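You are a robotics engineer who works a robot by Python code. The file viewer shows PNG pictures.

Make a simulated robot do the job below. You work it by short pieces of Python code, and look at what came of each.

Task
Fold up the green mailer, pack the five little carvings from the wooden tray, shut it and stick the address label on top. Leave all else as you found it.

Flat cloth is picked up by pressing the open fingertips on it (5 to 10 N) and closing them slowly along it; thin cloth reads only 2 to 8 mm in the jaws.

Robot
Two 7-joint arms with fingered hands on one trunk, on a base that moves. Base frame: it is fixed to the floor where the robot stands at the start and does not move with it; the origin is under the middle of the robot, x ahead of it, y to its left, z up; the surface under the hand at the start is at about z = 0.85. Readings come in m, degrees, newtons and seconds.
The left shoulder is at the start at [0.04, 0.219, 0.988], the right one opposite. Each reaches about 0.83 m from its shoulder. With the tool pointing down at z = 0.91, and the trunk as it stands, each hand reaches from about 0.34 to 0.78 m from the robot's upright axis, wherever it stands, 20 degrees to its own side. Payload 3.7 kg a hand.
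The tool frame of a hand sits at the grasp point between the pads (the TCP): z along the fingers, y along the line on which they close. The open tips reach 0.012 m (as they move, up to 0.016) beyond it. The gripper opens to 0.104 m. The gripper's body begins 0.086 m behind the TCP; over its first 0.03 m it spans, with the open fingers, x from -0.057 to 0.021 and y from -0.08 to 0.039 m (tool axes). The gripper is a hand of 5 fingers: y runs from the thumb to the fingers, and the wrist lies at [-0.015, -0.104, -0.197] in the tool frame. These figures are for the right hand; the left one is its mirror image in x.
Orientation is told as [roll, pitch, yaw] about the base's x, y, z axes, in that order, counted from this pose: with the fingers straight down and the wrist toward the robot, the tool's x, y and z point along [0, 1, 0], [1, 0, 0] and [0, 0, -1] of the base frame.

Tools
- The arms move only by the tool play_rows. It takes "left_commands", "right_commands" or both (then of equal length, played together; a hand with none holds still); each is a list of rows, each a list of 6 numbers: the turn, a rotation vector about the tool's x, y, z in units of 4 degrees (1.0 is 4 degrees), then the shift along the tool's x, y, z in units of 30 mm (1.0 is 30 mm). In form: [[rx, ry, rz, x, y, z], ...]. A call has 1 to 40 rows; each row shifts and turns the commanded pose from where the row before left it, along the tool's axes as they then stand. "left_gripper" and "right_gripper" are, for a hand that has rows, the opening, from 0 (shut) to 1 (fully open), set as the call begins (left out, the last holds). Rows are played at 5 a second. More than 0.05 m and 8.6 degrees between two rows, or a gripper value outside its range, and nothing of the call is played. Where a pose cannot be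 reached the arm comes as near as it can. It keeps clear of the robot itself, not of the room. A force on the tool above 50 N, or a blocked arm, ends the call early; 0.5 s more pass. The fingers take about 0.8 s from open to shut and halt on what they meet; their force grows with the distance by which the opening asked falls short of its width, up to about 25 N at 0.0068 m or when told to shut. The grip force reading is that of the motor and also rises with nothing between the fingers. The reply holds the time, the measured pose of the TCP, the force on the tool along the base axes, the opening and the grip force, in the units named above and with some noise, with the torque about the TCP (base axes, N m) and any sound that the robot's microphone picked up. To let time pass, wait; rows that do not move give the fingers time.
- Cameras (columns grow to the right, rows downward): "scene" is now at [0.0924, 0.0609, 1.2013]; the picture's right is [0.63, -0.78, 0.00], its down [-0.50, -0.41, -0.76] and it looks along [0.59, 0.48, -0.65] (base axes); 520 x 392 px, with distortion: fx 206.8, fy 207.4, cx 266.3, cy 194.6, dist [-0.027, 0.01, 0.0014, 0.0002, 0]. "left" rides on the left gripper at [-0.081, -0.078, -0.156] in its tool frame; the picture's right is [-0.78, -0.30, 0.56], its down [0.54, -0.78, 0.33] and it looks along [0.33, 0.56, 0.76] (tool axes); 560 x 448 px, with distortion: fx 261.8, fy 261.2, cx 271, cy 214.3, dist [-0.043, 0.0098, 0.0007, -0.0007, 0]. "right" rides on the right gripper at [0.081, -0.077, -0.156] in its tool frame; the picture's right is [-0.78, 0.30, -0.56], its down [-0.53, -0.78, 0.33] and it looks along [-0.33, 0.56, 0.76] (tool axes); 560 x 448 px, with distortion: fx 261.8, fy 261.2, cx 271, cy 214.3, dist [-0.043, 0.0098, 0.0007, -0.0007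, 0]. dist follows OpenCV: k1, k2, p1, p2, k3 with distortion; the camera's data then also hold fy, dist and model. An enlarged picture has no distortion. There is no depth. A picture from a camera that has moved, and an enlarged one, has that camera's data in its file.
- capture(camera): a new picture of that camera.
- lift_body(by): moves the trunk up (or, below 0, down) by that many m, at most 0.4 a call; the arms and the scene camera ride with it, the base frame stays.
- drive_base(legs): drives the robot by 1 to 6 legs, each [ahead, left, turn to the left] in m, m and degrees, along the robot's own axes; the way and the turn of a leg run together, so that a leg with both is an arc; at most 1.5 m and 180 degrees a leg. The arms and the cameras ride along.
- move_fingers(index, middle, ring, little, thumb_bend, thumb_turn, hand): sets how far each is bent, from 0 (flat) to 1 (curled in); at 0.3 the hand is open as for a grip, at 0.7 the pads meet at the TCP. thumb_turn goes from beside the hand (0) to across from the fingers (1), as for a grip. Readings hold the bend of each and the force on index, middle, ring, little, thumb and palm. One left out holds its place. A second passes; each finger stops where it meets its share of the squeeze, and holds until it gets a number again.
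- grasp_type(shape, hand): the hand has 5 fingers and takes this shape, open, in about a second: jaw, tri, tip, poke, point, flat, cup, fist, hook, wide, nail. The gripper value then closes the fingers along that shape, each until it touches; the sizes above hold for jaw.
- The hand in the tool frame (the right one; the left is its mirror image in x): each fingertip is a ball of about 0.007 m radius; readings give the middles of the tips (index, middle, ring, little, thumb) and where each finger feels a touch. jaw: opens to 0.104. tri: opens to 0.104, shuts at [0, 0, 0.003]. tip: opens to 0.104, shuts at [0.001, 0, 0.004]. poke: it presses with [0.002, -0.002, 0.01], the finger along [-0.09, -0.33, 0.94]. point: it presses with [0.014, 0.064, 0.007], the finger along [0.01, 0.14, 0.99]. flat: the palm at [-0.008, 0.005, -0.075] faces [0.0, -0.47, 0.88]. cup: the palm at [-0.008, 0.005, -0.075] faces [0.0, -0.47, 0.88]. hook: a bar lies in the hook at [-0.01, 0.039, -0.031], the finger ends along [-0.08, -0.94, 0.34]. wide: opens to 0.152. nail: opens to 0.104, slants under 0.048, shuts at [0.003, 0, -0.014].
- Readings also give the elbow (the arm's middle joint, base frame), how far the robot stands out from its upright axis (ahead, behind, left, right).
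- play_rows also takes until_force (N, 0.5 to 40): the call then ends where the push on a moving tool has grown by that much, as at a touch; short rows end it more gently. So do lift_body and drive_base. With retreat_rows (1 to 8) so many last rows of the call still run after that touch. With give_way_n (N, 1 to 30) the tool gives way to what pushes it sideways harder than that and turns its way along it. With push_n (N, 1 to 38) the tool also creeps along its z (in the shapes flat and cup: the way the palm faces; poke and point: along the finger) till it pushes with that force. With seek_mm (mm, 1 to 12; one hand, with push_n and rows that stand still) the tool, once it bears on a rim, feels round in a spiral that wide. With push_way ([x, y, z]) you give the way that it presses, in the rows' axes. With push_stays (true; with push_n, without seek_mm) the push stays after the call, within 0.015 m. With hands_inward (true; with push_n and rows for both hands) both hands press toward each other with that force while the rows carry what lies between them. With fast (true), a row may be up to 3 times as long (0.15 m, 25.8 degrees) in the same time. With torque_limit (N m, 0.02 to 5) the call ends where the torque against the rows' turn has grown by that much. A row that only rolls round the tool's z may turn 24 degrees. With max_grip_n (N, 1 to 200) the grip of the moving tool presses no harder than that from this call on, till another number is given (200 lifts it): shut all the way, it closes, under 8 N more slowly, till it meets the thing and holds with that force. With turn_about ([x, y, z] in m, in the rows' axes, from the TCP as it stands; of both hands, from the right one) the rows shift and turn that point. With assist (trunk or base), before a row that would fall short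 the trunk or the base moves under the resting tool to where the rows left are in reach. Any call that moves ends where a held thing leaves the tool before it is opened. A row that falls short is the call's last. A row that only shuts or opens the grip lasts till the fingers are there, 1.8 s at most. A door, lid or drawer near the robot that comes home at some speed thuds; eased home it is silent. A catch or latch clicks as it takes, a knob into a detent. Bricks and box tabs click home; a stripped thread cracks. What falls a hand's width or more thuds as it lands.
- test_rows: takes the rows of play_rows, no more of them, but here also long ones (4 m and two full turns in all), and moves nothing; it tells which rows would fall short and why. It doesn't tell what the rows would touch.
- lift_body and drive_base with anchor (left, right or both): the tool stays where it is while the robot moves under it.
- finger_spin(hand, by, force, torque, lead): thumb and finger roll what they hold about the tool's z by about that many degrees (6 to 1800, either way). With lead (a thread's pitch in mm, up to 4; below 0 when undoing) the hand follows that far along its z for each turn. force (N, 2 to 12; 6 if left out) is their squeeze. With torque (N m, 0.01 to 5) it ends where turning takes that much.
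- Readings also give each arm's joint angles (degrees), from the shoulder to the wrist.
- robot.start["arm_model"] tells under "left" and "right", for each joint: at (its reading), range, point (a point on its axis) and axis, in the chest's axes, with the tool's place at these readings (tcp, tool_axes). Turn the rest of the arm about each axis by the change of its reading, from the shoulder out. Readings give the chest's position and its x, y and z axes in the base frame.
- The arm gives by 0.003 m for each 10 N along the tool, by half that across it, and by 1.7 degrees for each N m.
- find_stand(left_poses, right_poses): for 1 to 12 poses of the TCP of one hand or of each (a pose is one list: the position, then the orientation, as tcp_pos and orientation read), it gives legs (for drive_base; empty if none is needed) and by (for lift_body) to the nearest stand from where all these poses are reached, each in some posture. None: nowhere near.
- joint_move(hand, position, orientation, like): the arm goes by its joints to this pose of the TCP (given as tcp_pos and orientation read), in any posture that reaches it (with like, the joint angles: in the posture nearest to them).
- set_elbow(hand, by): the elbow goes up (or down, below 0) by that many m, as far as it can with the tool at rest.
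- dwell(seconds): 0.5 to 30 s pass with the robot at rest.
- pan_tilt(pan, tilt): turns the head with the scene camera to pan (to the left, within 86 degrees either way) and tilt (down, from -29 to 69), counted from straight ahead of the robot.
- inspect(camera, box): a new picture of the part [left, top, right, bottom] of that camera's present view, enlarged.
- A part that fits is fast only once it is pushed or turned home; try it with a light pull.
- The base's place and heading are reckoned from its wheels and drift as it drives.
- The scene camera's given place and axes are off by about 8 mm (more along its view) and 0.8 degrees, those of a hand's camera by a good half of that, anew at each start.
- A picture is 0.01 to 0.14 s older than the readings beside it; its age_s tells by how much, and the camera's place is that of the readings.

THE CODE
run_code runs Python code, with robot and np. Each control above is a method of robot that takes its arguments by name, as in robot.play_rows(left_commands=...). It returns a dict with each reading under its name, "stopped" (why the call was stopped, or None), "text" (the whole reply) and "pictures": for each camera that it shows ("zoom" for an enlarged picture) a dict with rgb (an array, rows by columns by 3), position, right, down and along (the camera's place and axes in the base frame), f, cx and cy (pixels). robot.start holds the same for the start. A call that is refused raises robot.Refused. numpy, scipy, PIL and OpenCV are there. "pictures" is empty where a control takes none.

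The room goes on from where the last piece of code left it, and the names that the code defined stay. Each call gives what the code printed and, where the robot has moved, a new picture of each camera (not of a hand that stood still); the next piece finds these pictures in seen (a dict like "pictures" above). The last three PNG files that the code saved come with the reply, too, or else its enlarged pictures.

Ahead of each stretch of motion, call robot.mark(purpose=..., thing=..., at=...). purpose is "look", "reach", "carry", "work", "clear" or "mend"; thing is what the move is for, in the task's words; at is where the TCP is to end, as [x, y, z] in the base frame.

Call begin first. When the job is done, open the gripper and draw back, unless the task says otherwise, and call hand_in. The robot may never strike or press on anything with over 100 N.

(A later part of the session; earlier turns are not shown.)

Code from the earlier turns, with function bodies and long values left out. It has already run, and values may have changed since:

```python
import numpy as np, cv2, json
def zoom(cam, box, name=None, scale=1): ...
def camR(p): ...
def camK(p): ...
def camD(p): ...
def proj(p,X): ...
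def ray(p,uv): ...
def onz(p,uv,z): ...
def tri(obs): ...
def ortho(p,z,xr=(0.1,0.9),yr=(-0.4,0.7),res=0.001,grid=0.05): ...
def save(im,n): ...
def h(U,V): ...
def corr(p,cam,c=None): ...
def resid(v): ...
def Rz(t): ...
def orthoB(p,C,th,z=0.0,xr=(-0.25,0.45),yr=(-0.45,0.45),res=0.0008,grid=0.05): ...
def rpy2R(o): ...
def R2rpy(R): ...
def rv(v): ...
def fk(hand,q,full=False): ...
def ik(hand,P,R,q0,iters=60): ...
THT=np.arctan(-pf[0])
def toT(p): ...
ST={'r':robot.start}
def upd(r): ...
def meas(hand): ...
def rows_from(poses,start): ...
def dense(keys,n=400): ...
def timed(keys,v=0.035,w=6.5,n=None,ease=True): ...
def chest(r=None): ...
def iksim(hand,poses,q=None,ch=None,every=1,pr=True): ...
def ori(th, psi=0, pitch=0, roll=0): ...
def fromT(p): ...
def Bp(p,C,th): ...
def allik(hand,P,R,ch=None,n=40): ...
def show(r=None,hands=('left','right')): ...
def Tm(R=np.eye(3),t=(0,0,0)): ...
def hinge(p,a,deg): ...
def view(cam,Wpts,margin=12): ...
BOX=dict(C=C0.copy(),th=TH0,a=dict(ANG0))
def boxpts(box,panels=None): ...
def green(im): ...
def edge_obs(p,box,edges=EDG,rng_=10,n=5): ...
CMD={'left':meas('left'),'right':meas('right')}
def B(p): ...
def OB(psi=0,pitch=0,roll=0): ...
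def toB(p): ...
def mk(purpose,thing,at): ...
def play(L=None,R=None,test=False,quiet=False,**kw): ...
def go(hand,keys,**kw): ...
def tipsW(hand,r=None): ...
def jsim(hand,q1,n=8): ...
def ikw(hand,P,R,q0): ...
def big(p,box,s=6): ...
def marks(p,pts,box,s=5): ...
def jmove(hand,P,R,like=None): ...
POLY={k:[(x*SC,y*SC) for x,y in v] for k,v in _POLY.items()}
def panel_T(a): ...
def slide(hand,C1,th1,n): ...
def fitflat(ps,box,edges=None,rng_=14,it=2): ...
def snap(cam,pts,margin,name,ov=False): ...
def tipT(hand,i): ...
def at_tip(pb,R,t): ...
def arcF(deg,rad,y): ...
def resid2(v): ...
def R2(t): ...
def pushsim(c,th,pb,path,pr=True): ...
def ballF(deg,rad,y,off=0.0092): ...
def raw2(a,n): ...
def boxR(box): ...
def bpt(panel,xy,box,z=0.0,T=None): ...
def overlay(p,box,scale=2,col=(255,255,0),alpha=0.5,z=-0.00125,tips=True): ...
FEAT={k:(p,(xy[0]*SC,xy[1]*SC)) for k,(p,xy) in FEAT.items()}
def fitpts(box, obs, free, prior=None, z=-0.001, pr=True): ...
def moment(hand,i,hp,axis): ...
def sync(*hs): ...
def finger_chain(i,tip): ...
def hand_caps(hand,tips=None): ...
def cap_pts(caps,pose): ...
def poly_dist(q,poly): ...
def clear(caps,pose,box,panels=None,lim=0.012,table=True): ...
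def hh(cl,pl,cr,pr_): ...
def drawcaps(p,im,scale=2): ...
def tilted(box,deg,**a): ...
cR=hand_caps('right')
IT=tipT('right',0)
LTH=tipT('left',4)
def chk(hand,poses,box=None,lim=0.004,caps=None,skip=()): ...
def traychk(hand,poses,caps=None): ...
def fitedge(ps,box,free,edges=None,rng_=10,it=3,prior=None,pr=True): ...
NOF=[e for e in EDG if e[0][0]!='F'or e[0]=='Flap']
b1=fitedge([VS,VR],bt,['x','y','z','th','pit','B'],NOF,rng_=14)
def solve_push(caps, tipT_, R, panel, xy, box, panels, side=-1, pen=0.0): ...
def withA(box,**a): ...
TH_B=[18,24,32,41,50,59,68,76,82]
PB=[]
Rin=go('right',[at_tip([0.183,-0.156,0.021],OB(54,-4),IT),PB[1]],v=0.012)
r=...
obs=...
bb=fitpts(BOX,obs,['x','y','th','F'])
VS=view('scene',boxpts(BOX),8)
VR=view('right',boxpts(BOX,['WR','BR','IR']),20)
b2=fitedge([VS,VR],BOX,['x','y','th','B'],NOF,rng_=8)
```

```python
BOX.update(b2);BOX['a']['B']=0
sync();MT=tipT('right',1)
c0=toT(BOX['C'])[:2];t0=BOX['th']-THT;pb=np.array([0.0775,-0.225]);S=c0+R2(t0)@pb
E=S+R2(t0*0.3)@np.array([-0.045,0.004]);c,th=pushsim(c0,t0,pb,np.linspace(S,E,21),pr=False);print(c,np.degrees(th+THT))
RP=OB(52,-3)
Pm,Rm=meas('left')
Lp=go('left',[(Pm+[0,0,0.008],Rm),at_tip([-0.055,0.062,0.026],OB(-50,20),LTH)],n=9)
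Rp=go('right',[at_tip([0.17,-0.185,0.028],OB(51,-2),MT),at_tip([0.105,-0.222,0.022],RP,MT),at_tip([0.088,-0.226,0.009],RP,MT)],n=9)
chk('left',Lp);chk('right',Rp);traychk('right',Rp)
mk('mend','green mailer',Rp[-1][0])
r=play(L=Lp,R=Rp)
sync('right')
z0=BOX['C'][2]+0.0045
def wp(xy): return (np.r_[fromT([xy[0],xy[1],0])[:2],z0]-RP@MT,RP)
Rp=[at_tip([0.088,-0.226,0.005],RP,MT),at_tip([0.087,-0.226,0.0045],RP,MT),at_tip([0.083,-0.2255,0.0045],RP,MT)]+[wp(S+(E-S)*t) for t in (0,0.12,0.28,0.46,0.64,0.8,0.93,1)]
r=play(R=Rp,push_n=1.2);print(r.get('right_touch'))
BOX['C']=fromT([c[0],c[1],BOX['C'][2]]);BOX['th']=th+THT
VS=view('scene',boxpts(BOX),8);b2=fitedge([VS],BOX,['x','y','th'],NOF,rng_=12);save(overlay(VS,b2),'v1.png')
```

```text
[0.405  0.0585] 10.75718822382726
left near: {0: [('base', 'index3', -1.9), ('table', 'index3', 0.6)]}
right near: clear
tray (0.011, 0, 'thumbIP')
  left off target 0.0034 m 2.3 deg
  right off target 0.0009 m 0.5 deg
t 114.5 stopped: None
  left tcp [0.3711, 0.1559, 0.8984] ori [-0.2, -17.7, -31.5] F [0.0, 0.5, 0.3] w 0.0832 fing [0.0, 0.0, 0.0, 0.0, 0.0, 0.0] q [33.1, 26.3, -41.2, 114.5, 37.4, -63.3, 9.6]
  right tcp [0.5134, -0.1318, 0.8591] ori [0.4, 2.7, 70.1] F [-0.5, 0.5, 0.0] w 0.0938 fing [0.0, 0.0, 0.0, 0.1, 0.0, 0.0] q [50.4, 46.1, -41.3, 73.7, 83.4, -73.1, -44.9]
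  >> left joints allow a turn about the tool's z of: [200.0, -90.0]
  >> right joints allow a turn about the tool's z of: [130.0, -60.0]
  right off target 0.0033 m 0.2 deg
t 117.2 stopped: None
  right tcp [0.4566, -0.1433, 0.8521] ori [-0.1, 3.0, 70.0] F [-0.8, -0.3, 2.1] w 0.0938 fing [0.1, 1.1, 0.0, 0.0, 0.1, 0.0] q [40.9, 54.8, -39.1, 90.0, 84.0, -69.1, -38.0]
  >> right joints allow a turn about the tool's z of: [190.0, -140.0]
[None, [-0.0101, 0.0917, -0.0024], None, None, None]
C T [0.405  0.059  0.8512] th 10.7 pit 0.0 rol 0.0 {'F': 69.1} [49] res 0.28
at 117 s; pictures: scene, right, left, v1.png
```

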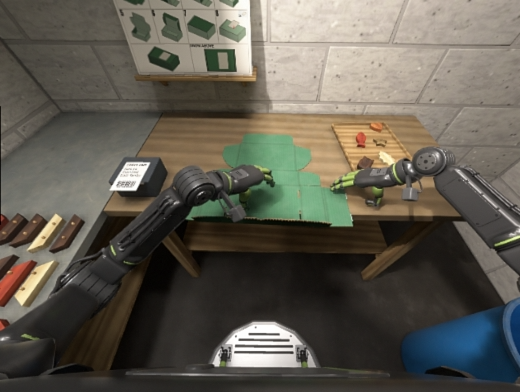

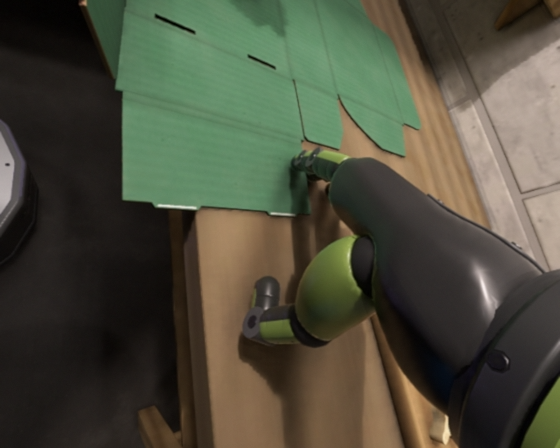

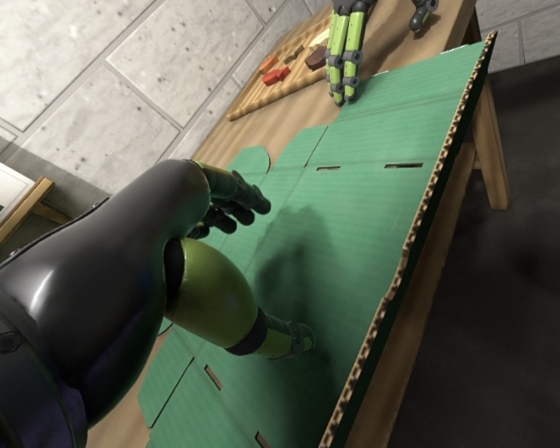

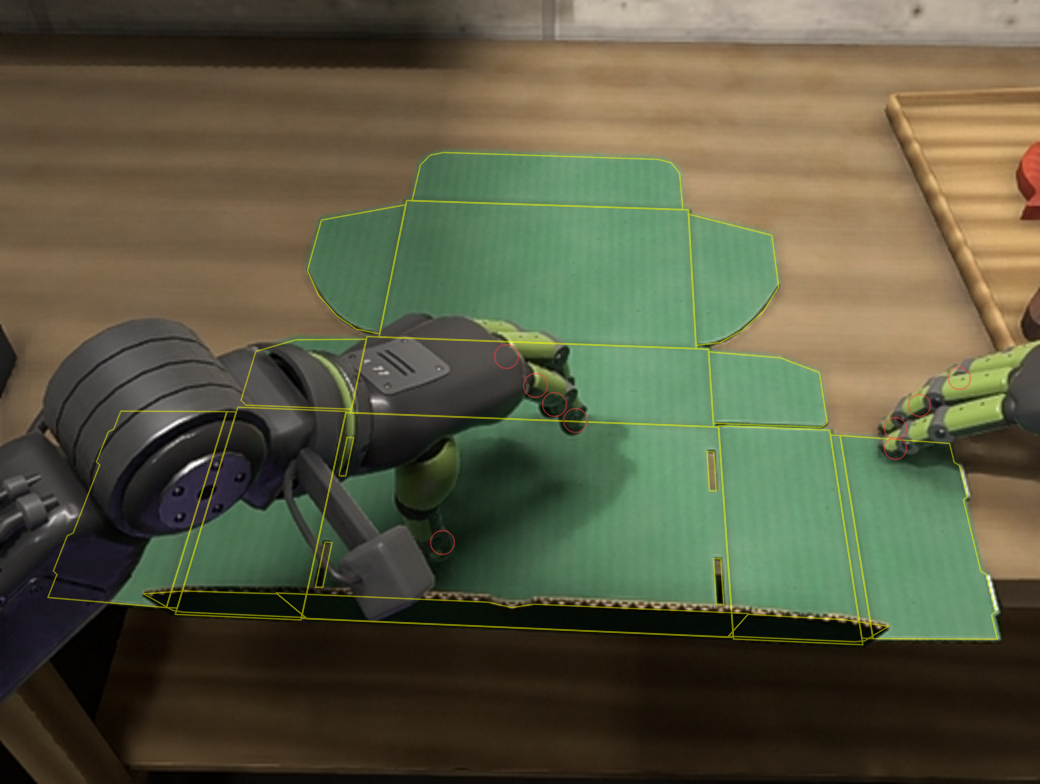

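```python
BOX.update(b2);sync()
RLt=OB(-45,22)
Rp=go('right',[(meas('right')[0]+[0.002,0,0.02],meas('right')[1]),at_tip([0.15,-0.225,0.06],OB(56,8),MT)],n=7)
Lp=go('left',[at_tip([-0.060,0.056,0.022],RLt,LTH),at_tip([-0.0645,0.055,0.015],RLt,LTH)],n=7)
chk('left',Lp);chk('right',Rp);traychk('right',Rp)
mk('mend','back wall of the mailer',at_tip([0.2,-0.13,0.03],OB(60,20),MT)[0])
r=play(L=Lp,R=Rp)
r=upd(robot.grasp_type(shape='flat',hand='right'));print(r['right_fingertips'],r['right_bend'])
VS=view('scene',np.vstack([boxpts(BOX,['WR']),tipsW('right'),meas('right')[0]+[0,-0.15,0.15]]),8);save(drawcaps(VS,overlay(VS,BOX,tips=False)),'v1.png')
```

```text
left near: clear
right near: clear
tray (0.0335, 0, 'little3')
  left off target 0.0022 m 0.1 deg
  right off target 0.0006 m 0.5 deg
t 119.1 stopped: None
  left tcp [0.3485, 0.1684, 0.8873] ori [0.1, -22.1, -34.4] F [0.3, 0.6, 0.1] w 0.0832 fing [0.0, 0.1, 0.1, 0.0, 0.0, 0.1] q [26.5, 32.2, -39.4, 118.7, 40.0, -54.6, 5.4]
  right tcp [0.5246, -0.1232, 0.8917] ori [-0.2, -7.7, 67.0] F [0.0, 0.8, 0.4] w 0.0938 fing [0.0, 0.1, 0.1, 0.0, 0.0, 0.1] q [47.3, 47.7, -34.9, 76.2, 88.4, -68.1, -45.4]
  >> left joints allow a turn about the tool's z of: [210.0, -80.0]
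  >> right joints allow a turn about the tool's z of: [210.0, -70.0]
[[0.0123, 0.0932, -0.0213], [-0.0108, 0.1045, -0.0192], [-0.0323, 0.0978, -0.0242], [-0.0538, 0.0735, -0.0332], [0.048, 0.0529, -0.0462]] [0.01, 0.01, 0.0, 0.03, 0.33, 0.13]
at 120 s; pictures: scene, right, left, v1.png
```

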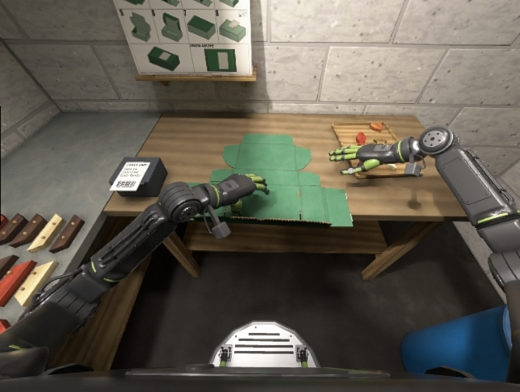

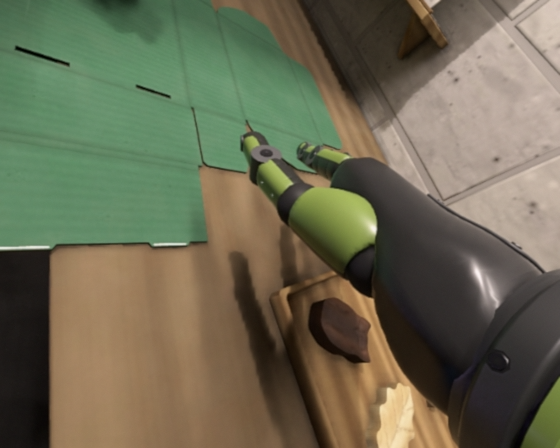

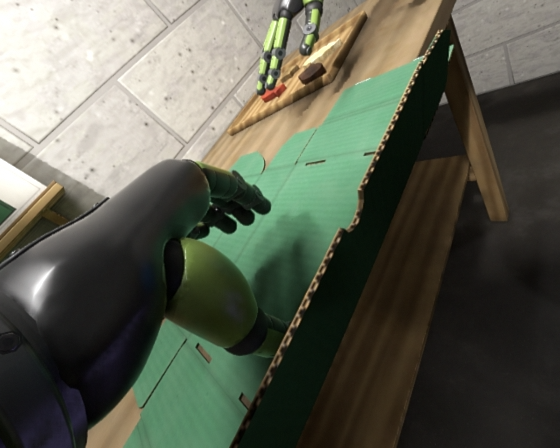

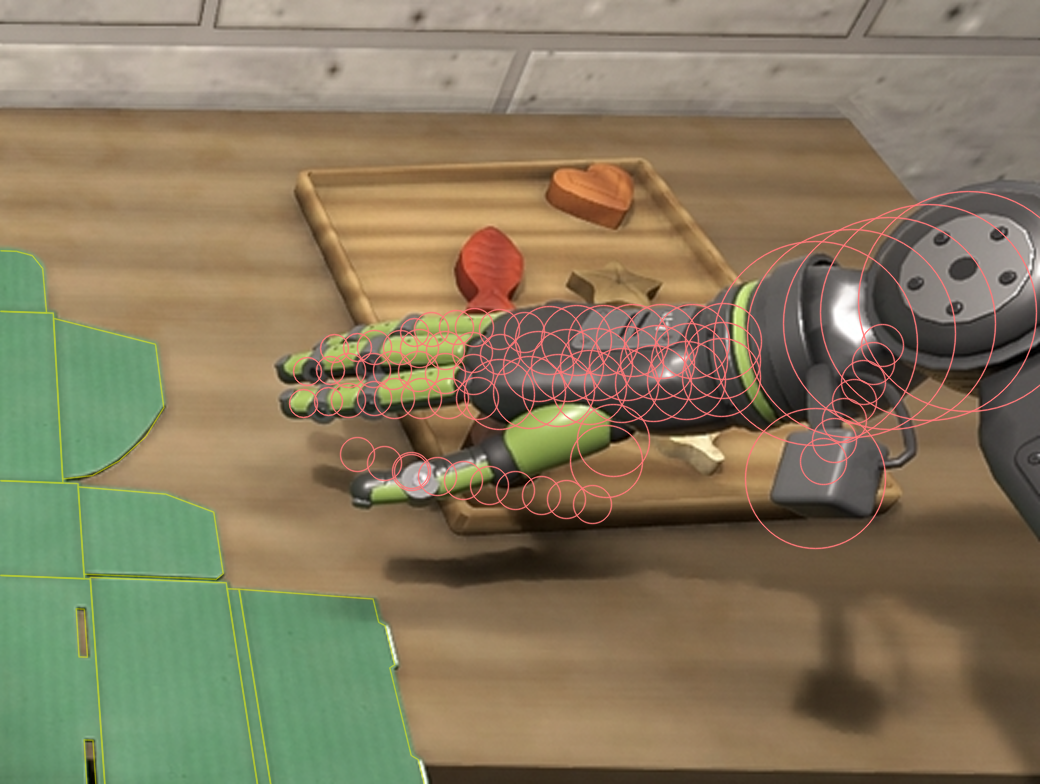

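```python
_hc=hand_caps
def hand_caps(hand,tips=None):
    C=_hc(hand,tips);tp=np.array(ST['r'][hand+'_fingertips'] if tips is None else tips,float);s=1 if hand=='right' else -1
    t=tp[4]*[s,1,1]
    if t[0]>0.025:
        C=[c for c in C if not c[0].startswith(('thumb','thenar'))];base=np.array([0.016,-0.028,-0.098]);m=np.array([s,1,1])
        t=t+[0.006,0.002,0.003];ip=t+(base-t)*0.22+[0.006,0,0];mc=t+(base-t)*0.55+[0.004,0,0]
        C+=[('thumb3',ip*m,t*m,0.009),('thumb2',mc*m,ip*m,0.01),('thenar',base*m,mc*m,0.015)]
    return C
cR=hand_caps('right');IT=tipT('right',0);MT=tipT('right',1)
save(drawcaps(VS,overlay(VS,BOX,tips=False)),'v1.png')
TH_B=[16,22,30,39,48,57,66,75,82]
PB=[]
for th in TH_B:
    psi=np.interp(th,[16,40,65,82],[63,68,80,88]);pit=np.interp(th,[16,30],[24,28])
    b=withA(BOX,B=th,Lid=np.interp(th,[16,35],[3,6]),WR=np.interp(th,[16,35],[3,6]))
    ps=solve_push(cR,IT,OB(psi,pit),'WR',(np.interp(th,[16,50],[0.207,0.21]),np.interp(th,[16,45],[-0.128,-0.124])),b,['WR','Lid']);PB.append(ps)
    print(th,np.round(toB(ps[0]+ps[1]@IT),3),clear(cR,ps,b,lim=0.014))
traychk('right',PB)
sync('right')
bt=tilted(BOX,14,B=0,Lid=-1)
Rw=go('right',[at_tip([0.178,-0.192,0.04],OB(62,23),IT)],v=0.015)
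Rin=timed([Rw[-1],at_tip([0.195,-0.16,0.03],OB(63,24),IT),PB[0]],v=0.012)
chk('right',Rw+Rin,bt,lim=0.008);chk('right',Rw,tilted(BOX,7),lim=0.008);traychk('right',Rw+Rin)
t=play(R=Rw+Rin+PB,test=True)
```

```text
16 [ 0.207 -0.129  0.019] [('WR', 'index2', -0.0), ('BR', 'thumb3', 2.5)]
22 [ 0.205 -0.129  0.035] [('WR', 'index2', -0.0), ('BR', 'thumb3', 8.9)]
30 [ 0.198 -0.128  0.055] [('WR', 'index1', -0.0)]
39 [ 0.188 -0.127  0.074] [('WR', 'index1', -0.0)]
48 [ 0.199 -0.129  0.075] [('WR', 'thumb3', -0.0)]
57 [ 0.187 -0.129  0.092] [('WR', 'thumb3', -0.0)]
66 [ 0.171 -0.129  0.108] [('WR', 'thumb3', -0.0)]
75 [ 0.152 -0.129  0.122] [('WR', 'thumb3', -0.0)]
82 [ 0.134 -0.129  0.131] [('WR', 'thumb3', -0.0)]
tray (0.0064, 0, 'wrist')
right near: {9: [('BR', 'thumb3', 4.3)], 10: [('BR', 'thumb3', 1.3)], 11: [('BR', 'thumb3', 2.3)], 12: [('BR', 'thumb2', 2.5)], 13: [('BR', 'thumb2', 3.7)], 14: [('BR', 'thumb2', 5.6)], 15: [('BR', 'thumb2', 6.9)]}
right near: clear
tray (0.0064, 15, 'wrist')
TEST 25 rows: right hand would fall short: row 21, 22 (row 21: joint 4 at its end (1 is at the shoulder); short by 0.008 m and 2.0 degrees; the last pose is in reach with the trunk moved by -0.05 m; with assist the robot looks for a place from which the rows are in reach)
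right fingertips at the last pose, as now bent (base frame): [[0.537, 0.047, 0.982], [0.558, 0.062, 0.986], [0.581, 0.056, 0.987], [0.606, 0.034, 0.983], [0.509, -0.005, 0.986]]
at 120 s; pictures: scene, v1.png
```

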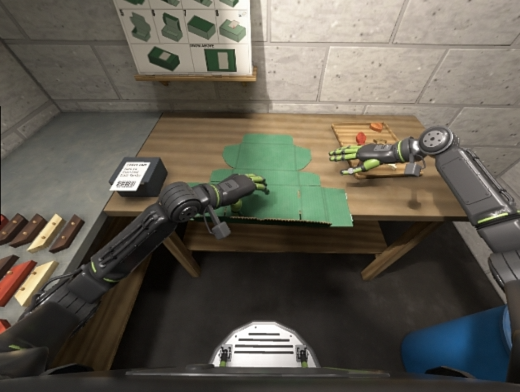

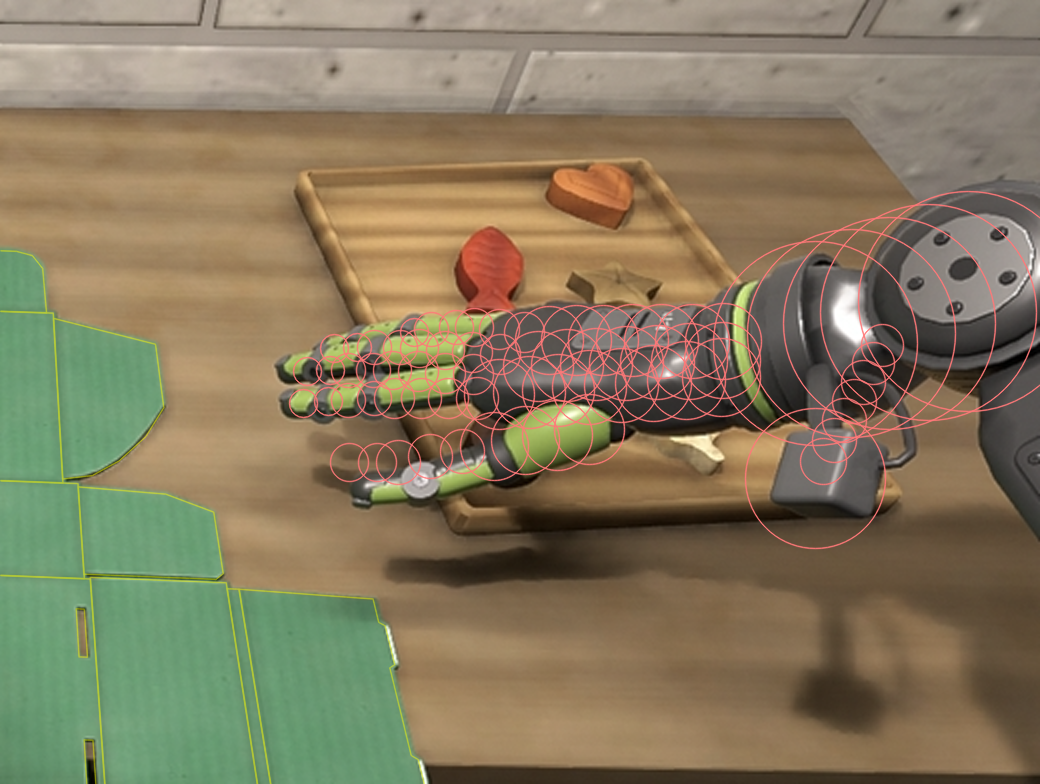

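```python
sync('left')
Lp2=go('left',[at_tip([-0.0645,0.055,0.0012],RLt,LTH)],v=0.002,ease=False)
mk('work','green mailer',Lp2[-1][0])
r=play(L=Lp2+[Lp2[-1]]);print(r.get('left_touch'),toB(tipsW('left'))[4],r['right_fingertips'],r['right_bend'])
VS=view('scene',np.vstack([boxpts(bt),tipsW('right')]),8);VR=view('right',boxpts(bt,['WR','BR','IR']),20)
b1=fitedge([VS,VR],bt,['x','y','z','th','pit','B'],NOF,rng_=14,prior=dict(B=2))
print('wing edge',toB(bpt('WR',(0.21,-0.167),b1)))
save(drawcaps(VS,overlay(VS,b1,tips=False)),'v1.png');save(overlay(VR,b1),'v2.png')
```

```text
left off target 0.0039 m 0.3 deg
t 122.1 stopped: None
  left tcp [0.3466, 0.1677, 0.8777] ori [0.3, -21.9, -34.5] F [0.7, -0.1, 4.0] w 0.0827 fing [0.0, 0.1, 0.0, 0.0, 4.8, 0.1] q [25.8, 32.1, -39.9, 117.5, 39.5, -53.2, 4.7]
  >> left joints allow a turn about the tool's z of: [210.0, -80.0]
[None, None, None, None, [0.0054, -0.0554, 0.0092]] [-0.0636  0.0578  0.006 ] [[0.0123, 0.0932, -0.0213], [-0.0114, 0.106, -0.0197], [-0.0323, 0.0978, -0.0242], [-0.0537, 0.0733, -0.0341], [0.0399, 0.0577, -0.047]] [0.01, 0.01, 0.0, 0.02, 0.7, 0.0]
C T [0.4059 0.0587 0.8549] th 10.5 pit -20.8 rol 0.0 {'F': 69.1, 'B': -3.5, 'Lid': -1.0} [65, 35] res 0.81
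wing edge [ 0.1997 -0.1681  0.0694]
at 122 s; pictures: scene, left, v1.png, v2.png
```

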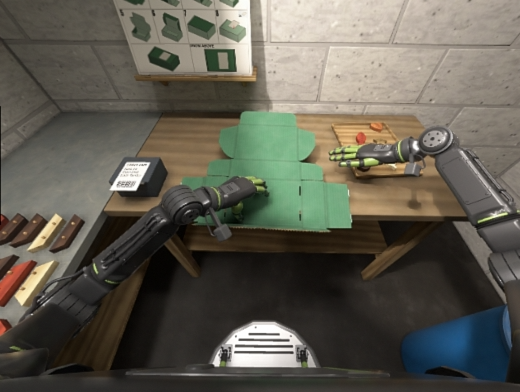

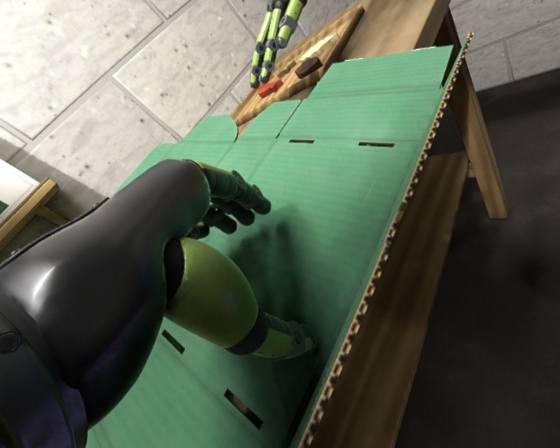

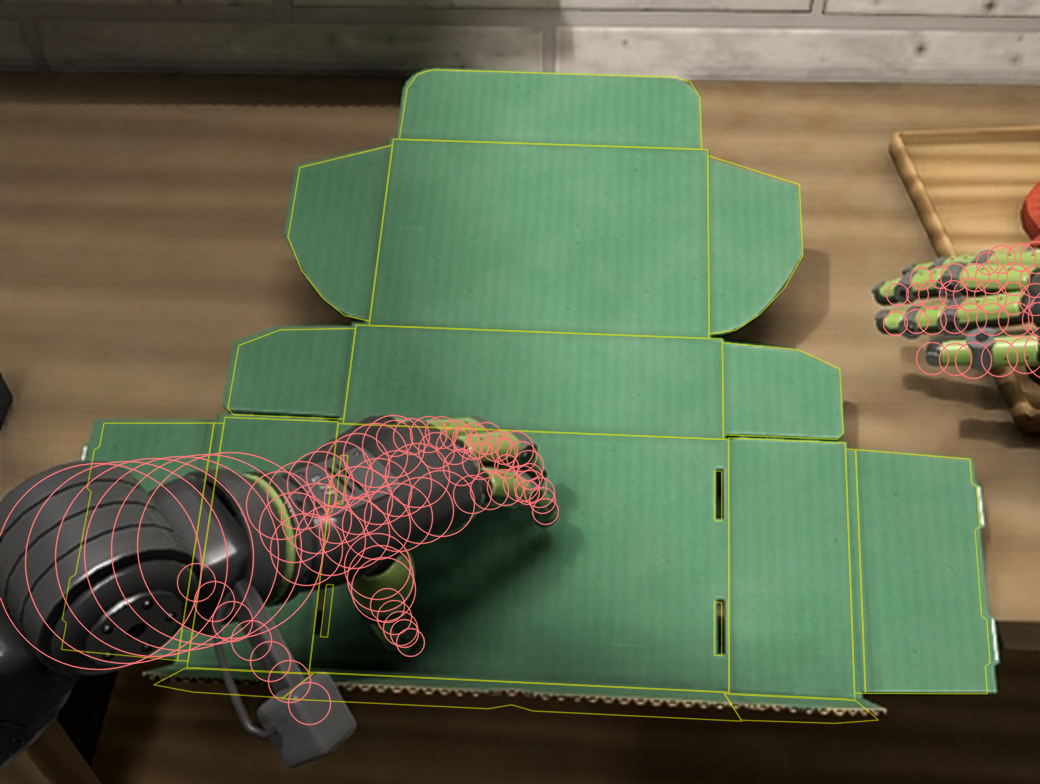

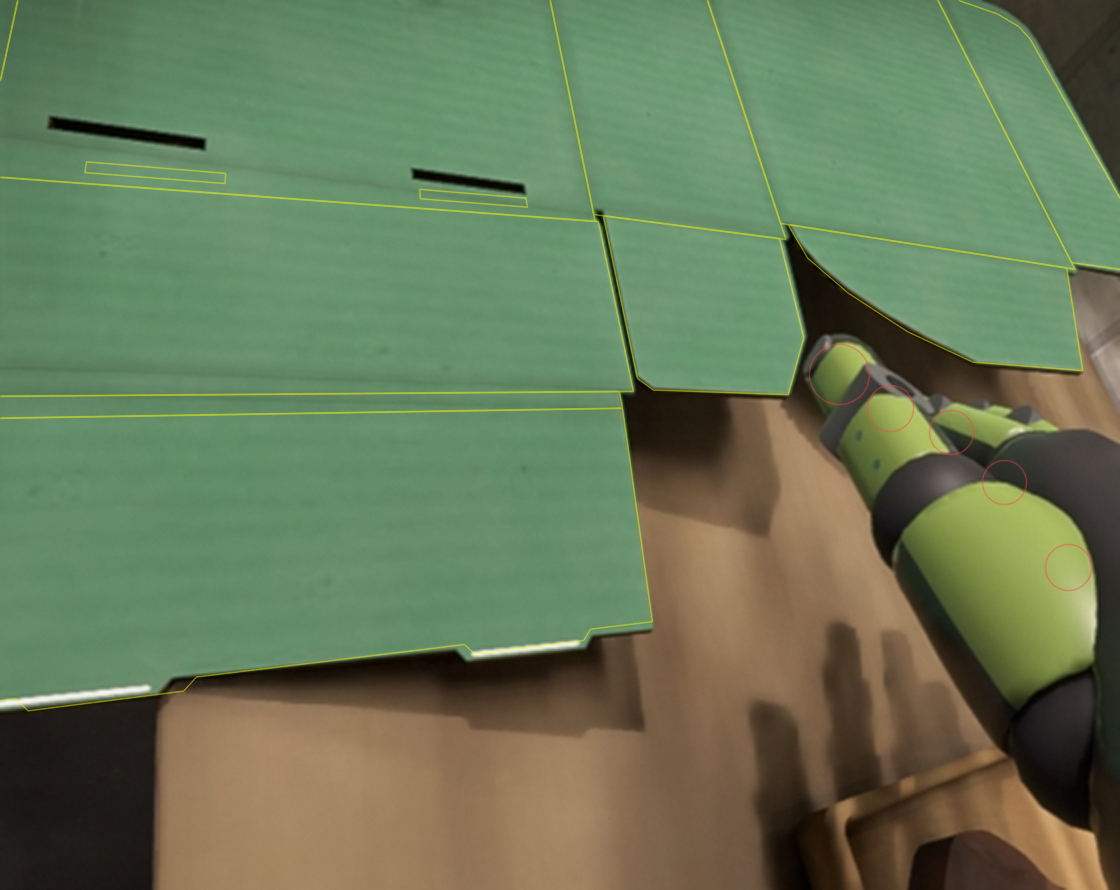

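```python
print({k:np.round(v,4).tolist() for k,v in POLY.items()})
print(FEAT)
print(BOX, b1)
print(ST['r']['text'])
for c in ['scene','left','right']:
    p=corr(robot.capture(camera=c)['pictures'][c],c)
    save(overlay(p,b1),c+'_ov.png')
```

```text
{'base': [[-0.0758, -0.1179], [0.0758, -0.1179], [0.0758, 0.1179], [-0.0758, 0.1179]], 'F': [[-0.0758, -0.1148], [-0.0758, 0.1148], [-0.1445, 0.1148], [-0.1445, 0.0113], [-0.1332, 0.0], [-0.1445, -0.0113], [-0.1445, -0.1148]], 'B': [[0.0758, -0.1148], [0.0758, 0.1148], [0.145, 0.1148], [0.145, -0.1148]], 'Lid': [[0.145, -0.1066], [0.145, 0.1066], [0.2931, 0.1066], [0.2931, -0.1066]], 'Flap': [[0.2931, -0.1025], [0.2931, 0.1025], [0.3382, 0.1015], [0.3516, 0.0953], [0.3557, 0.0851], [0.3557, -0.0851], [0.3516, -0.0953], [0.3382, -0.1015]], 'BL': [[0.0789, 0.1148], [0.0789, 0.1824], [0.083, 0.1865], [0.1271, 0.1865], [0.1394, 0.1619], [0.1425, 0.1148]], 'FL': [[-0.0789, 0.1148], [-0.0789, 0.1824], [-0.083, 0.1865], [-0.1271, 0.1865], [-0.1394, 0.1619], [-0.1425, 0.1148]], 'WL': [[0.1481, 0.1066], [0.1517, 0.123], [0.164, 0.1384], [0.1845, 0.1548], [0.2096, 0.1671], [0.2665, 0.1671], [0.288, 0.1066]], 'SL': [[-0.0769, 0.1179], [-0.0769, 0.1874], [0.0769, 0.1874], [0.0769, 0.1179]], 'TL': [[-0.0728, 0.1874], [-0.0728, 0.1934], [0.0728, 0.1934], [0.0728, 0.1874]], 'IL': [[-0.0728, 0.1934], [-0.0697, 0.2607], [-0.0543, 0.2607], [-0.0523, 0.2634], [-0.0277, 0.2634], [-0.0256, 0.2607], [0.0256, 0.2607], [0.0277, 0.2634], [0.0523, 0.2634], [0.0543, 0.2607], [0.0697, 0.2607], [0.0728, 0.1934]], 'BR': [[0.0789, -0.1148], [0.0789, -0.1824], [0.083, -0.1865], [0.1271, -0.1865], [0.1394, -0.1619], [0.1425, -0.1148]], 'FR': [[-0.0789, -0.1148], [-0.0789, -0.1824], [-0.083, -0.1865], [-0.1271, -0.1865], [-0.1394, -0.1619], [-0.1425, -0.1148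]], 'WR': [[0.1481, -0.1066], [0.1517, -0.123], [0.164, -0.1384], [0.1845, -0.1548], [0.2096, -0.1671], [0.2665, -0.1671], [0.288, -0.1066]], 'SR': [[-0.0769, -0.1179], [-0.0769, -0.1874], [0.0769, -0.1874], [0.0769, -0.1179]], 'TR': [[-0.0728, -0.1874], [-0.0728, -0.1934], [0.0728, -0.1934], [0.0728, -0.1874]], 'IR': [[-0.0728, -0.1934], [-0.0697, -0.2607], [-0.0543, -0.2607], [-0.0523, -0.2634], [-0.0277, -0.2634], [-0.0256, -0.2607], [0.0256, -0.2607], [0.0277, -0.2634], [0.0523, -0.2634], [0.0543, -0.2607], [0.0697, -0.2607], [0.0728, -0.1934]]}
{'notchL': ('F', (-0.144525, 0.011274999999999999)), 'notchR': ('F', (-0.144525, -0.011274999999999999)), 'slotFL': ('base', (-0.039975, 0.11172499999999999)), 'slotBL': ('base', (0.039975, 0.11172499999999999)), 'baseFL': ('base', (-0.07687499999999999, 0.11685)), 'baseBL': ('base', (0.07687499999999999, 0.11685)), 'FtopL': ('F', (-0.144525, 0.1148)), 'BtopL': ('B', (0.14503749999999999, 0.1148)), 'earF1L': ('FL', (-0.1394, 0.16194999999999998)), 'earF2L': ('FL', (-0.1271, 0.18654999999999997)), 'earF3L': ('FL', (-0.07995, 0.18552499999999997)), 'earB1L': ('BL', (0.1394, 0.16194999999999998)), 'earB2L': ('BL', (0.1271, 0.18654999999999997)), 'earB3L': ('BL', (0.07995, 0.18552499999999997)), 'SFL': ('SL', (-0.07687499999999999, 0.18736999999999998)), 'SBL': ('SL', (0.07687499999999999, 0.18736999999999998)), 'IFL': ('IL', (-0.0697, 0.2606575)), 'IBL': ('IL', (0.0697, 0.2606575)), 'tabFL': ('IL', (-0.039975, 0.26239999999999997)), 'tabBL': ('IL', (0.039975, 0.26239999999999997)), 'W1L': ('WL', (0.26649999999999996, 0.167075)), 'W2L': ('WL', (0.20961249999999998, 0.167075)), 'lidtopL': ('Lid', (0.29314999999999997, 0.10454999999999999)), 'lidbotL': ('Lid', (0.14657499999999998, 0.10659999999999999)), 'flapL': ('Flap', (0.35157499999999997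, 0.095325)), 'slotFR': ('base', (-0.039975, -0.11172499999999999)), 'slotBR': ('base', (0.039975, -0.11172499999999999)), 'baseFR': ('base', (-0.07687499999999999, -0.11685)), 'baseBR': ('base', (0.07687499999999999, -0.11685)), 'FtopR': ('F', (-0.144525, -0.1148)), 'BtopR': ('B', (0.14503749999999999, -0.1148)), 'earF1R': ('FR', (-0.1394, -0.16194999999999998)), 'earF2R': ('FR', (-0.1271, -0.18654999999999997)), 'earF3R': ('FR', (-0.07995, -0.18552499999999997)), 'earB1R': ('BR', (0.1394, -0.16194999999999998)), 'earB2R': ('BR', (0.1271, -0.18654999999999997)), 'earB3R': ('BR', (0.07995, -0.18552499999999997)), 'SFR': ('SR', (-0.07687499999999999, -0.18736999999999998)), 'SBR': ('SR', (0.07687499999999999, -0.18736999999999998)), 'IFR': ('IR', (-0.0697, -0.2606575)), 'IBR': ('IR', (0.0697, -0.2606575)), 'tabFR': ('IR', (-0.039975, -0.26239999999999997)), 'tabBR': ('IR', (0.039975, -0.26239999999999997)), 'W1R': ('WR', (0.26649999999999996, -0.167075)), 'W2R': ('WR', (0.20961249999999998, -0.167075)), 'lidtopR': ('Lid', (0.29314999999999997, -0.10454999999999999)), 'lidbotR': ('Lid', (0.14657499999999998, -0.10659999999999999)), 'flapR': ('Flap', (0.35157499999999997, -0.095325))}
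{'C': array([0.3812, 0.149 , 0.8512]), 'th': np.float64(0.18657784797969715), 'a': {'F': np.float64(69.07957992464347), 'B': 0, 'Lid': 0, 'Flap': 0, 'FL': 0, 'FR': 0, 'BL': 0, 'BR': 0, 'WL': 0, 'WR': 0, 'SL': 0, 'SR': 0, 'TL': 0, 'TR': 0, 'IL': 0, 'IR': 0}} {'C': array([0.3822, 0.1489, 0.8549]), 'th': np.float64(0.1825873318266253), 'a': {'F': np.float64(69.07957992464347), 'B': np.float64(-3.5388907347665004), 'Lid': -1, 'Flap': 0, 'FL': 0, 'FR': 0, 'BL': 0, 'BR': 0, 'WL': 0, 'WR': 0, 'SL': 0, 'SR': 0, 'TL': 0, 'TR': 0, 'IL': 0, 'IR': 0}, 'pit': np.float64(-20.80600035296176)}
time: 122.1
left_tcp_pos: [0.3466, 0.1677, 0.8777]
left_orientation: [0.3, -21.9, -34.5]
left_force: [0.7, -0.1, 4.0]
left_ft_torque: [0.17, 0.19, -0.01]
left_grip_width: 0.0827
left_grasp_force: 0.0
left_shape: wide
left_bend: [0.37, 0.37, 0.37, 0.37, 0.39, 0.98]
left_finger forces: [0.0, 0.1, 0.0, 0.0, 4.8, 0.1]
left_fingertips: [[-0.0056, 0.0492, 0.0041], [0.0109, 0.0496, 0.004], [0.0266, 0.0512, 0.0004], [0.0437, 0.0502, -0.0154], [-0.0002, -0.051, 0.0016]]
left_touch: [-, -, -, -, [0.0054, -0.0554, 0.0092]]
left_joint angles: [25.8, 32.1, -39.9, 117.5, 39.5, -53.2, 4.7]
left_elbow: [-0.0131, 0.4395, 0.9245]
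right_tcp_pos: [0.5241, -0.1234, 0.8917]
right_orientation: [-0.3, -7.7, 67.2]
right_force: [-0.2, -0.2, 0.4]
right_ft_torque: [-0.01, -0.03, 0.0]
right_grip_width: 0.0
right_grasp_force: 0.2
right_shape: flat
right_bend: [0.01, 0.01, 0.0, 0.02, 0.7, 0.0]
right_finger forces: [0.1, 0.1, 0.1, 0.0, 0.1, 0.0]
right_fingertips: [[0.0123, 0.0932, -0.0213], [-0.0114, 0.106, -0.0197], [-0.0323, 0.0978, -0.0242], [-0.0537, 0.0733, -0.0341], [0.0399, 0.0577, -0.047]]
right_joint angles: [47.3, 47.7, -34.9, 76.2, 88.4, -68.1, -45.3]
right_elbow: [0.217, -0.3504, 1.0273]
left joints allow a turn about the tool's z of: [210.0, -80.0]
trunk travel left (down, up): [-0.402, 0.069]
robot x, y, heading: [-0.0952, 0.0321, 13.6]
stands out: [0.662, 0.341, 0.452, 0.522]
chest position: [-0.0931, 0.0313, 1.1654]
chest axes: [[0.9735, 0.2286, -0.0015], [-0.2286, 0.9735, 0.0008], [0.0016, -0.0004, 1.0]]
head pan, tilt: [0.0, 50.0]
at 122 s; pictures: scene_ov.png, left_ov.png, right_ov.png
```

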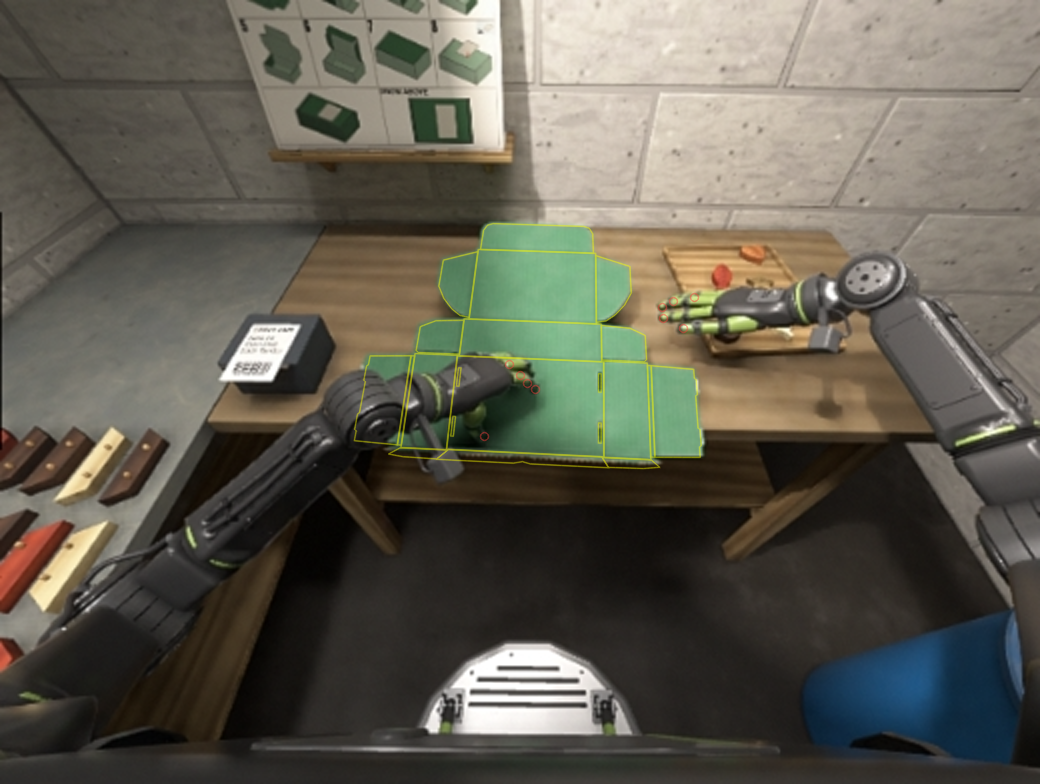

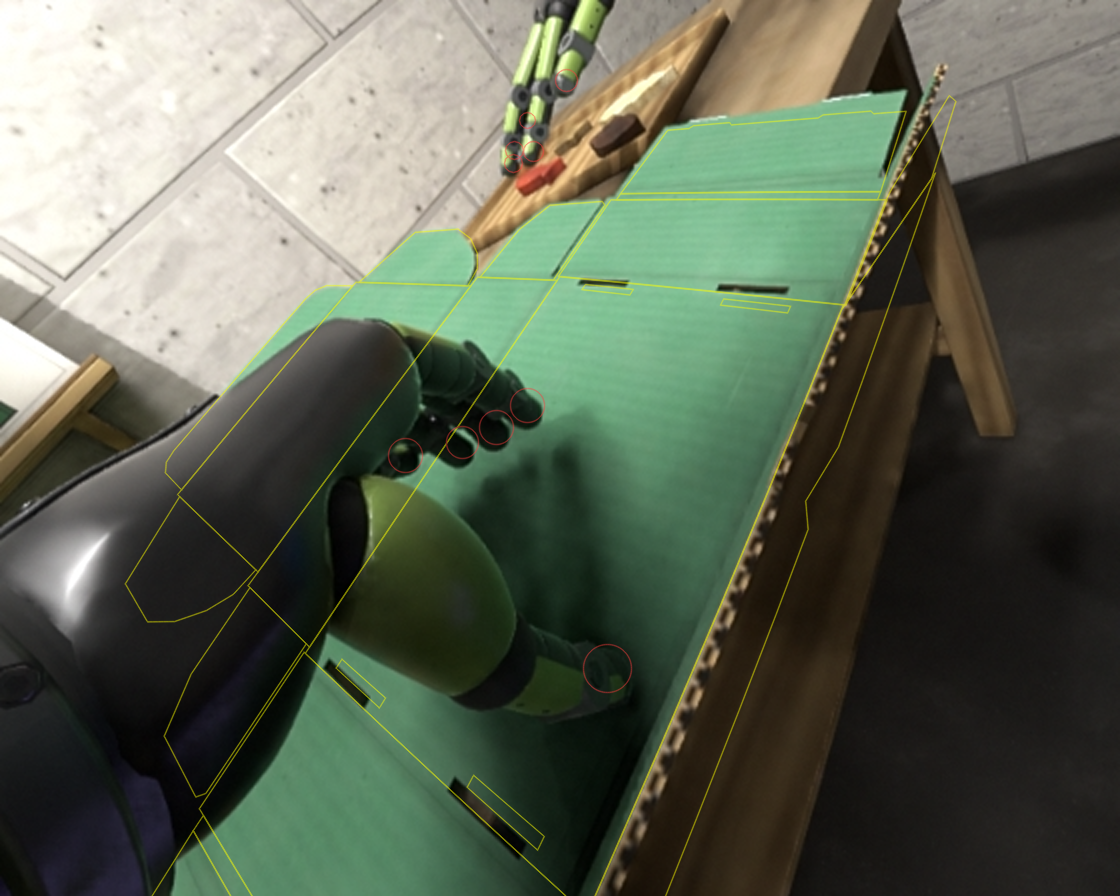

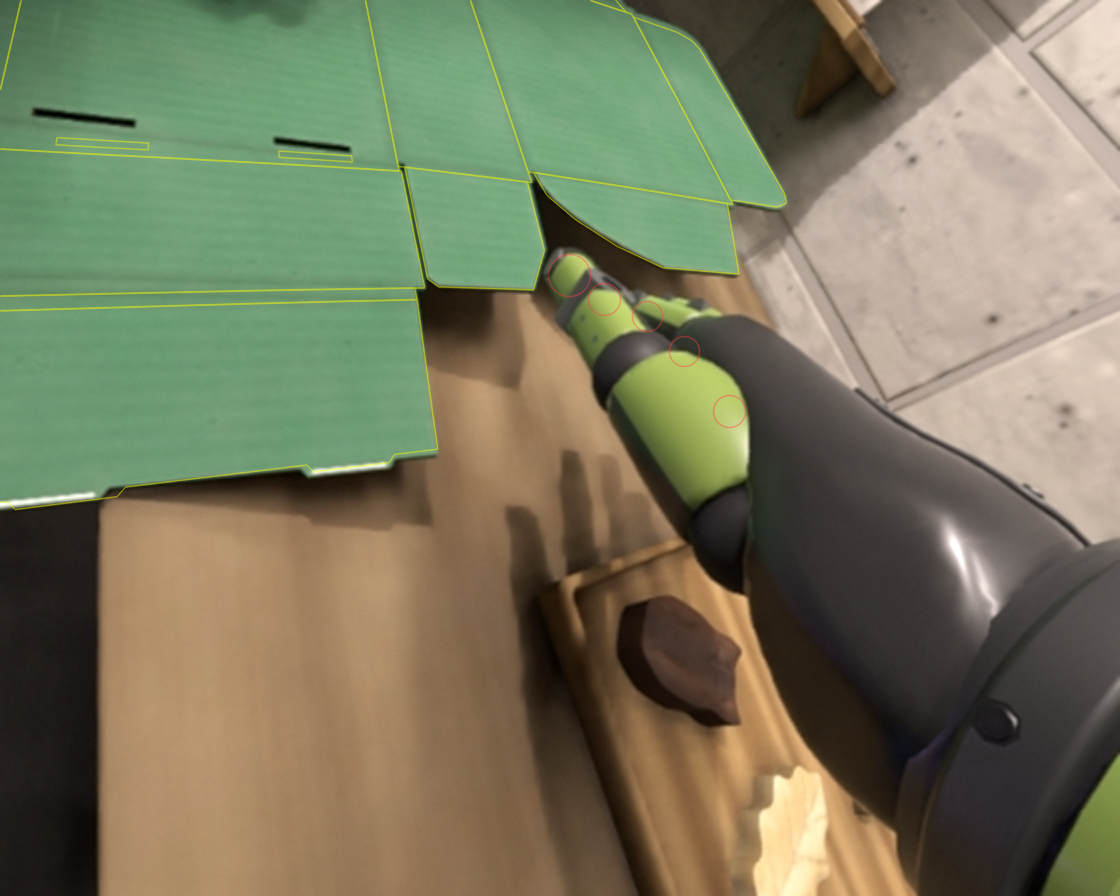

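```python
for hd in('left','right'):
    print(hd,[j['range'] for j in robot.start['arm_model'][hd]['joints']] if 'joints' in robot.start['arm_model'][hd] else robot.start['arm_model'][hd].keys())
sync('left','right')
cR=hand_caps('right');IT=tipT('right',0)
print([(c[0],np.round(c[1],3).tolist(),np.round(c[2],3).tolist(),c[3]) for c in cR])
cF=[c for c in cR if not c[0].startswith(('thumb','thenar'))]
print(toB(tipsW('right')))
for psi,pit in((60,26),(65,26),(70,26),(75,26)):
    R_=OB(psi,pit)
    ps=solve_push(cF,IT,R_,'Lid',(0.207,-0.122),b1,['Lid','WR'])
    ps=(ps[0]-[0,0,0.008],ps[1])
    print(psi,pit,'idx',np.round(toB(ps[0]+R_@IT),3),clear(cR,ps,b1,lim=0.02))
    iksim('right',go('right',[ps]),every=100);traychk('right',[ps],cR)
```

```text
left dict_keys(['at', 'range', 'point', 'axis', 'slides', 'tcp', 'tool_axes'])
right dict_keys(['at', 'range', 'point', 'axis', 'slides', 'tcp', 'tool_axes'])
[('index1', [0.007, 0.024, -0.07], [0.01, 0.058, -0.049], 0.0095), ('index2', [0.01, 0.058, -0.049], [0.011, 0.076, -0.036], 0.0085), ('index3', [0.011, 0.076, -0.036], [0.012, 0.093, -0.021], 0.0072), ('middle1', [-0.011, 0.026, -0.07], [-0.011, 0.064, -0.048], 0.0095), ('middle2', [-0.011, 0.064, -0.048], [-0.011, 0.085, -0.034], 0.0085), ('middle3', [-0.011, 0.085, -0.034], [-0.011, 0.106, -0.02], 0.0072), ('ring1', [-0.028, 0.024, -0.072], [-0.03, 0.059, -0.051], 0.0095), ('ring2', [-0.03, 0.059, -0.051], [-0.031, 0.079, -0.039], 0.0085), ('ring3', [-0.031, 0.079, -0.039], [-0.032, 0.098, -0.024], 0.0072), ('little1', [-0.044, 0.018, -0.078], [-0.049, 0.047, -0.063], 0.0095), ('little2', [-0.049, 0.047, -0.063], [-0.051, 0.061, -0.05], 0.0085), ('little3', [-0.051, 0.061, -0.05], [-0.054, 0.073, -0.034], 0.0072), ('palm', [0.006, 0.017, -0.077], [-0.001, -0.05, -0.128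], 0.016), ('palm', [-0.017, 0.017, -0.077], [-0.015, -0.05, -0.128], 0.016), ('palm', [-0.041, 0.017, -0.077], [-0.029, -0.05, -0.128], 0.016), ('wrist', [-0.015, -0.068, -0.148], [-0.015, -0.104, -0.197], 0.04), ('camera', [0.084, -0.083, -0.166], [0.084, -0.083, -0.166], 0.024), ('camarm', [0.08, -0.083, -0.166], [0.0, -0.085, -0.17], 0.008), ('thumb3', [0.045, 0.04, -0.056], [0.046, 0.06, -0.044], 0.009), ('thumb2', [0.033, 0.011, -0.074], [0.045, 0.04, -0.056], 0.01), ('thenar', [0.016, -0.028, -0.098], [0.033, 0.011, -0.074], 0.015)]
[[ 0.1289 -0.2127  0.074 ]
 [ 0.1558 -0.215   0.0743]
 [ 0.1684 -0.2339  0.0778]
 [ 0.172  -0.267   0.0844]
 [ 0.0845 -0.2296  0.0946]]
60 26 idx [ 0.204 -0.123  0.036] [('BR', 'thumb2', 0.9), ('WR', 'thumb3', 3.4)]
0 [ 47.  45. -35.  74.  89. -67. -47.] err 0.000 elbow [ 0.22 -0.35  1.02]
5 [ 51.  22. -24.  39.  93. -62. -79.] err 0.000 elbow [ 0.26 -0.23  0.99]
tray (0.0164, 0, 'wrist')
65 26 idx [ 0.204 -0.123  0.037] [('WR', 'thumb3', 3.7), ('BR', 'thumb2', 4.7)]
0 [ 48.  45. -35.  73.  89. -67. -48.] err 0.000 elbow [ 0.22 -0.34  1.02]
5 [ 61.  18. -23.  20.  94. -69. -92.] err 0.000 elbow [ 0.28 -0.2   1.03]
tray (0.0173, 0, 'wrist')
70 26 idx [ 0.204 -0.123  0.038] [('WR', 'thumb3', 4.5), ('BR', 'thumb2', 9.4)]
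0 [ 48.  45. -35.  72.  89. -68. -49.] err 0.000 elbow [ 0.22 -0.34  1.02]
5 [ 64.  15. -13.  14.  83. -74. -97.] err 0.013 elbow [ 0.29 -0.19  1.05]
tray (0.0182, 0, 'wrist')
75 26 idx [ 0.203 -0.123  0.039] [('WR', 'thumb3', 5.2), ('BR', 'thumb2', 14.8)]
0 [ 48.  45. -35.  72.  90. -68. -50.] err 0.000 elbow [ 0.23 -0.34  1.02]
5 [  68.   15.  -18.    7.   88.  -75. -103.] err 0.027 elbow [ 0.3  -0.18  1.07]
tray (0.019, 0, 'wrist')
at 122 s; pictures: scene
```

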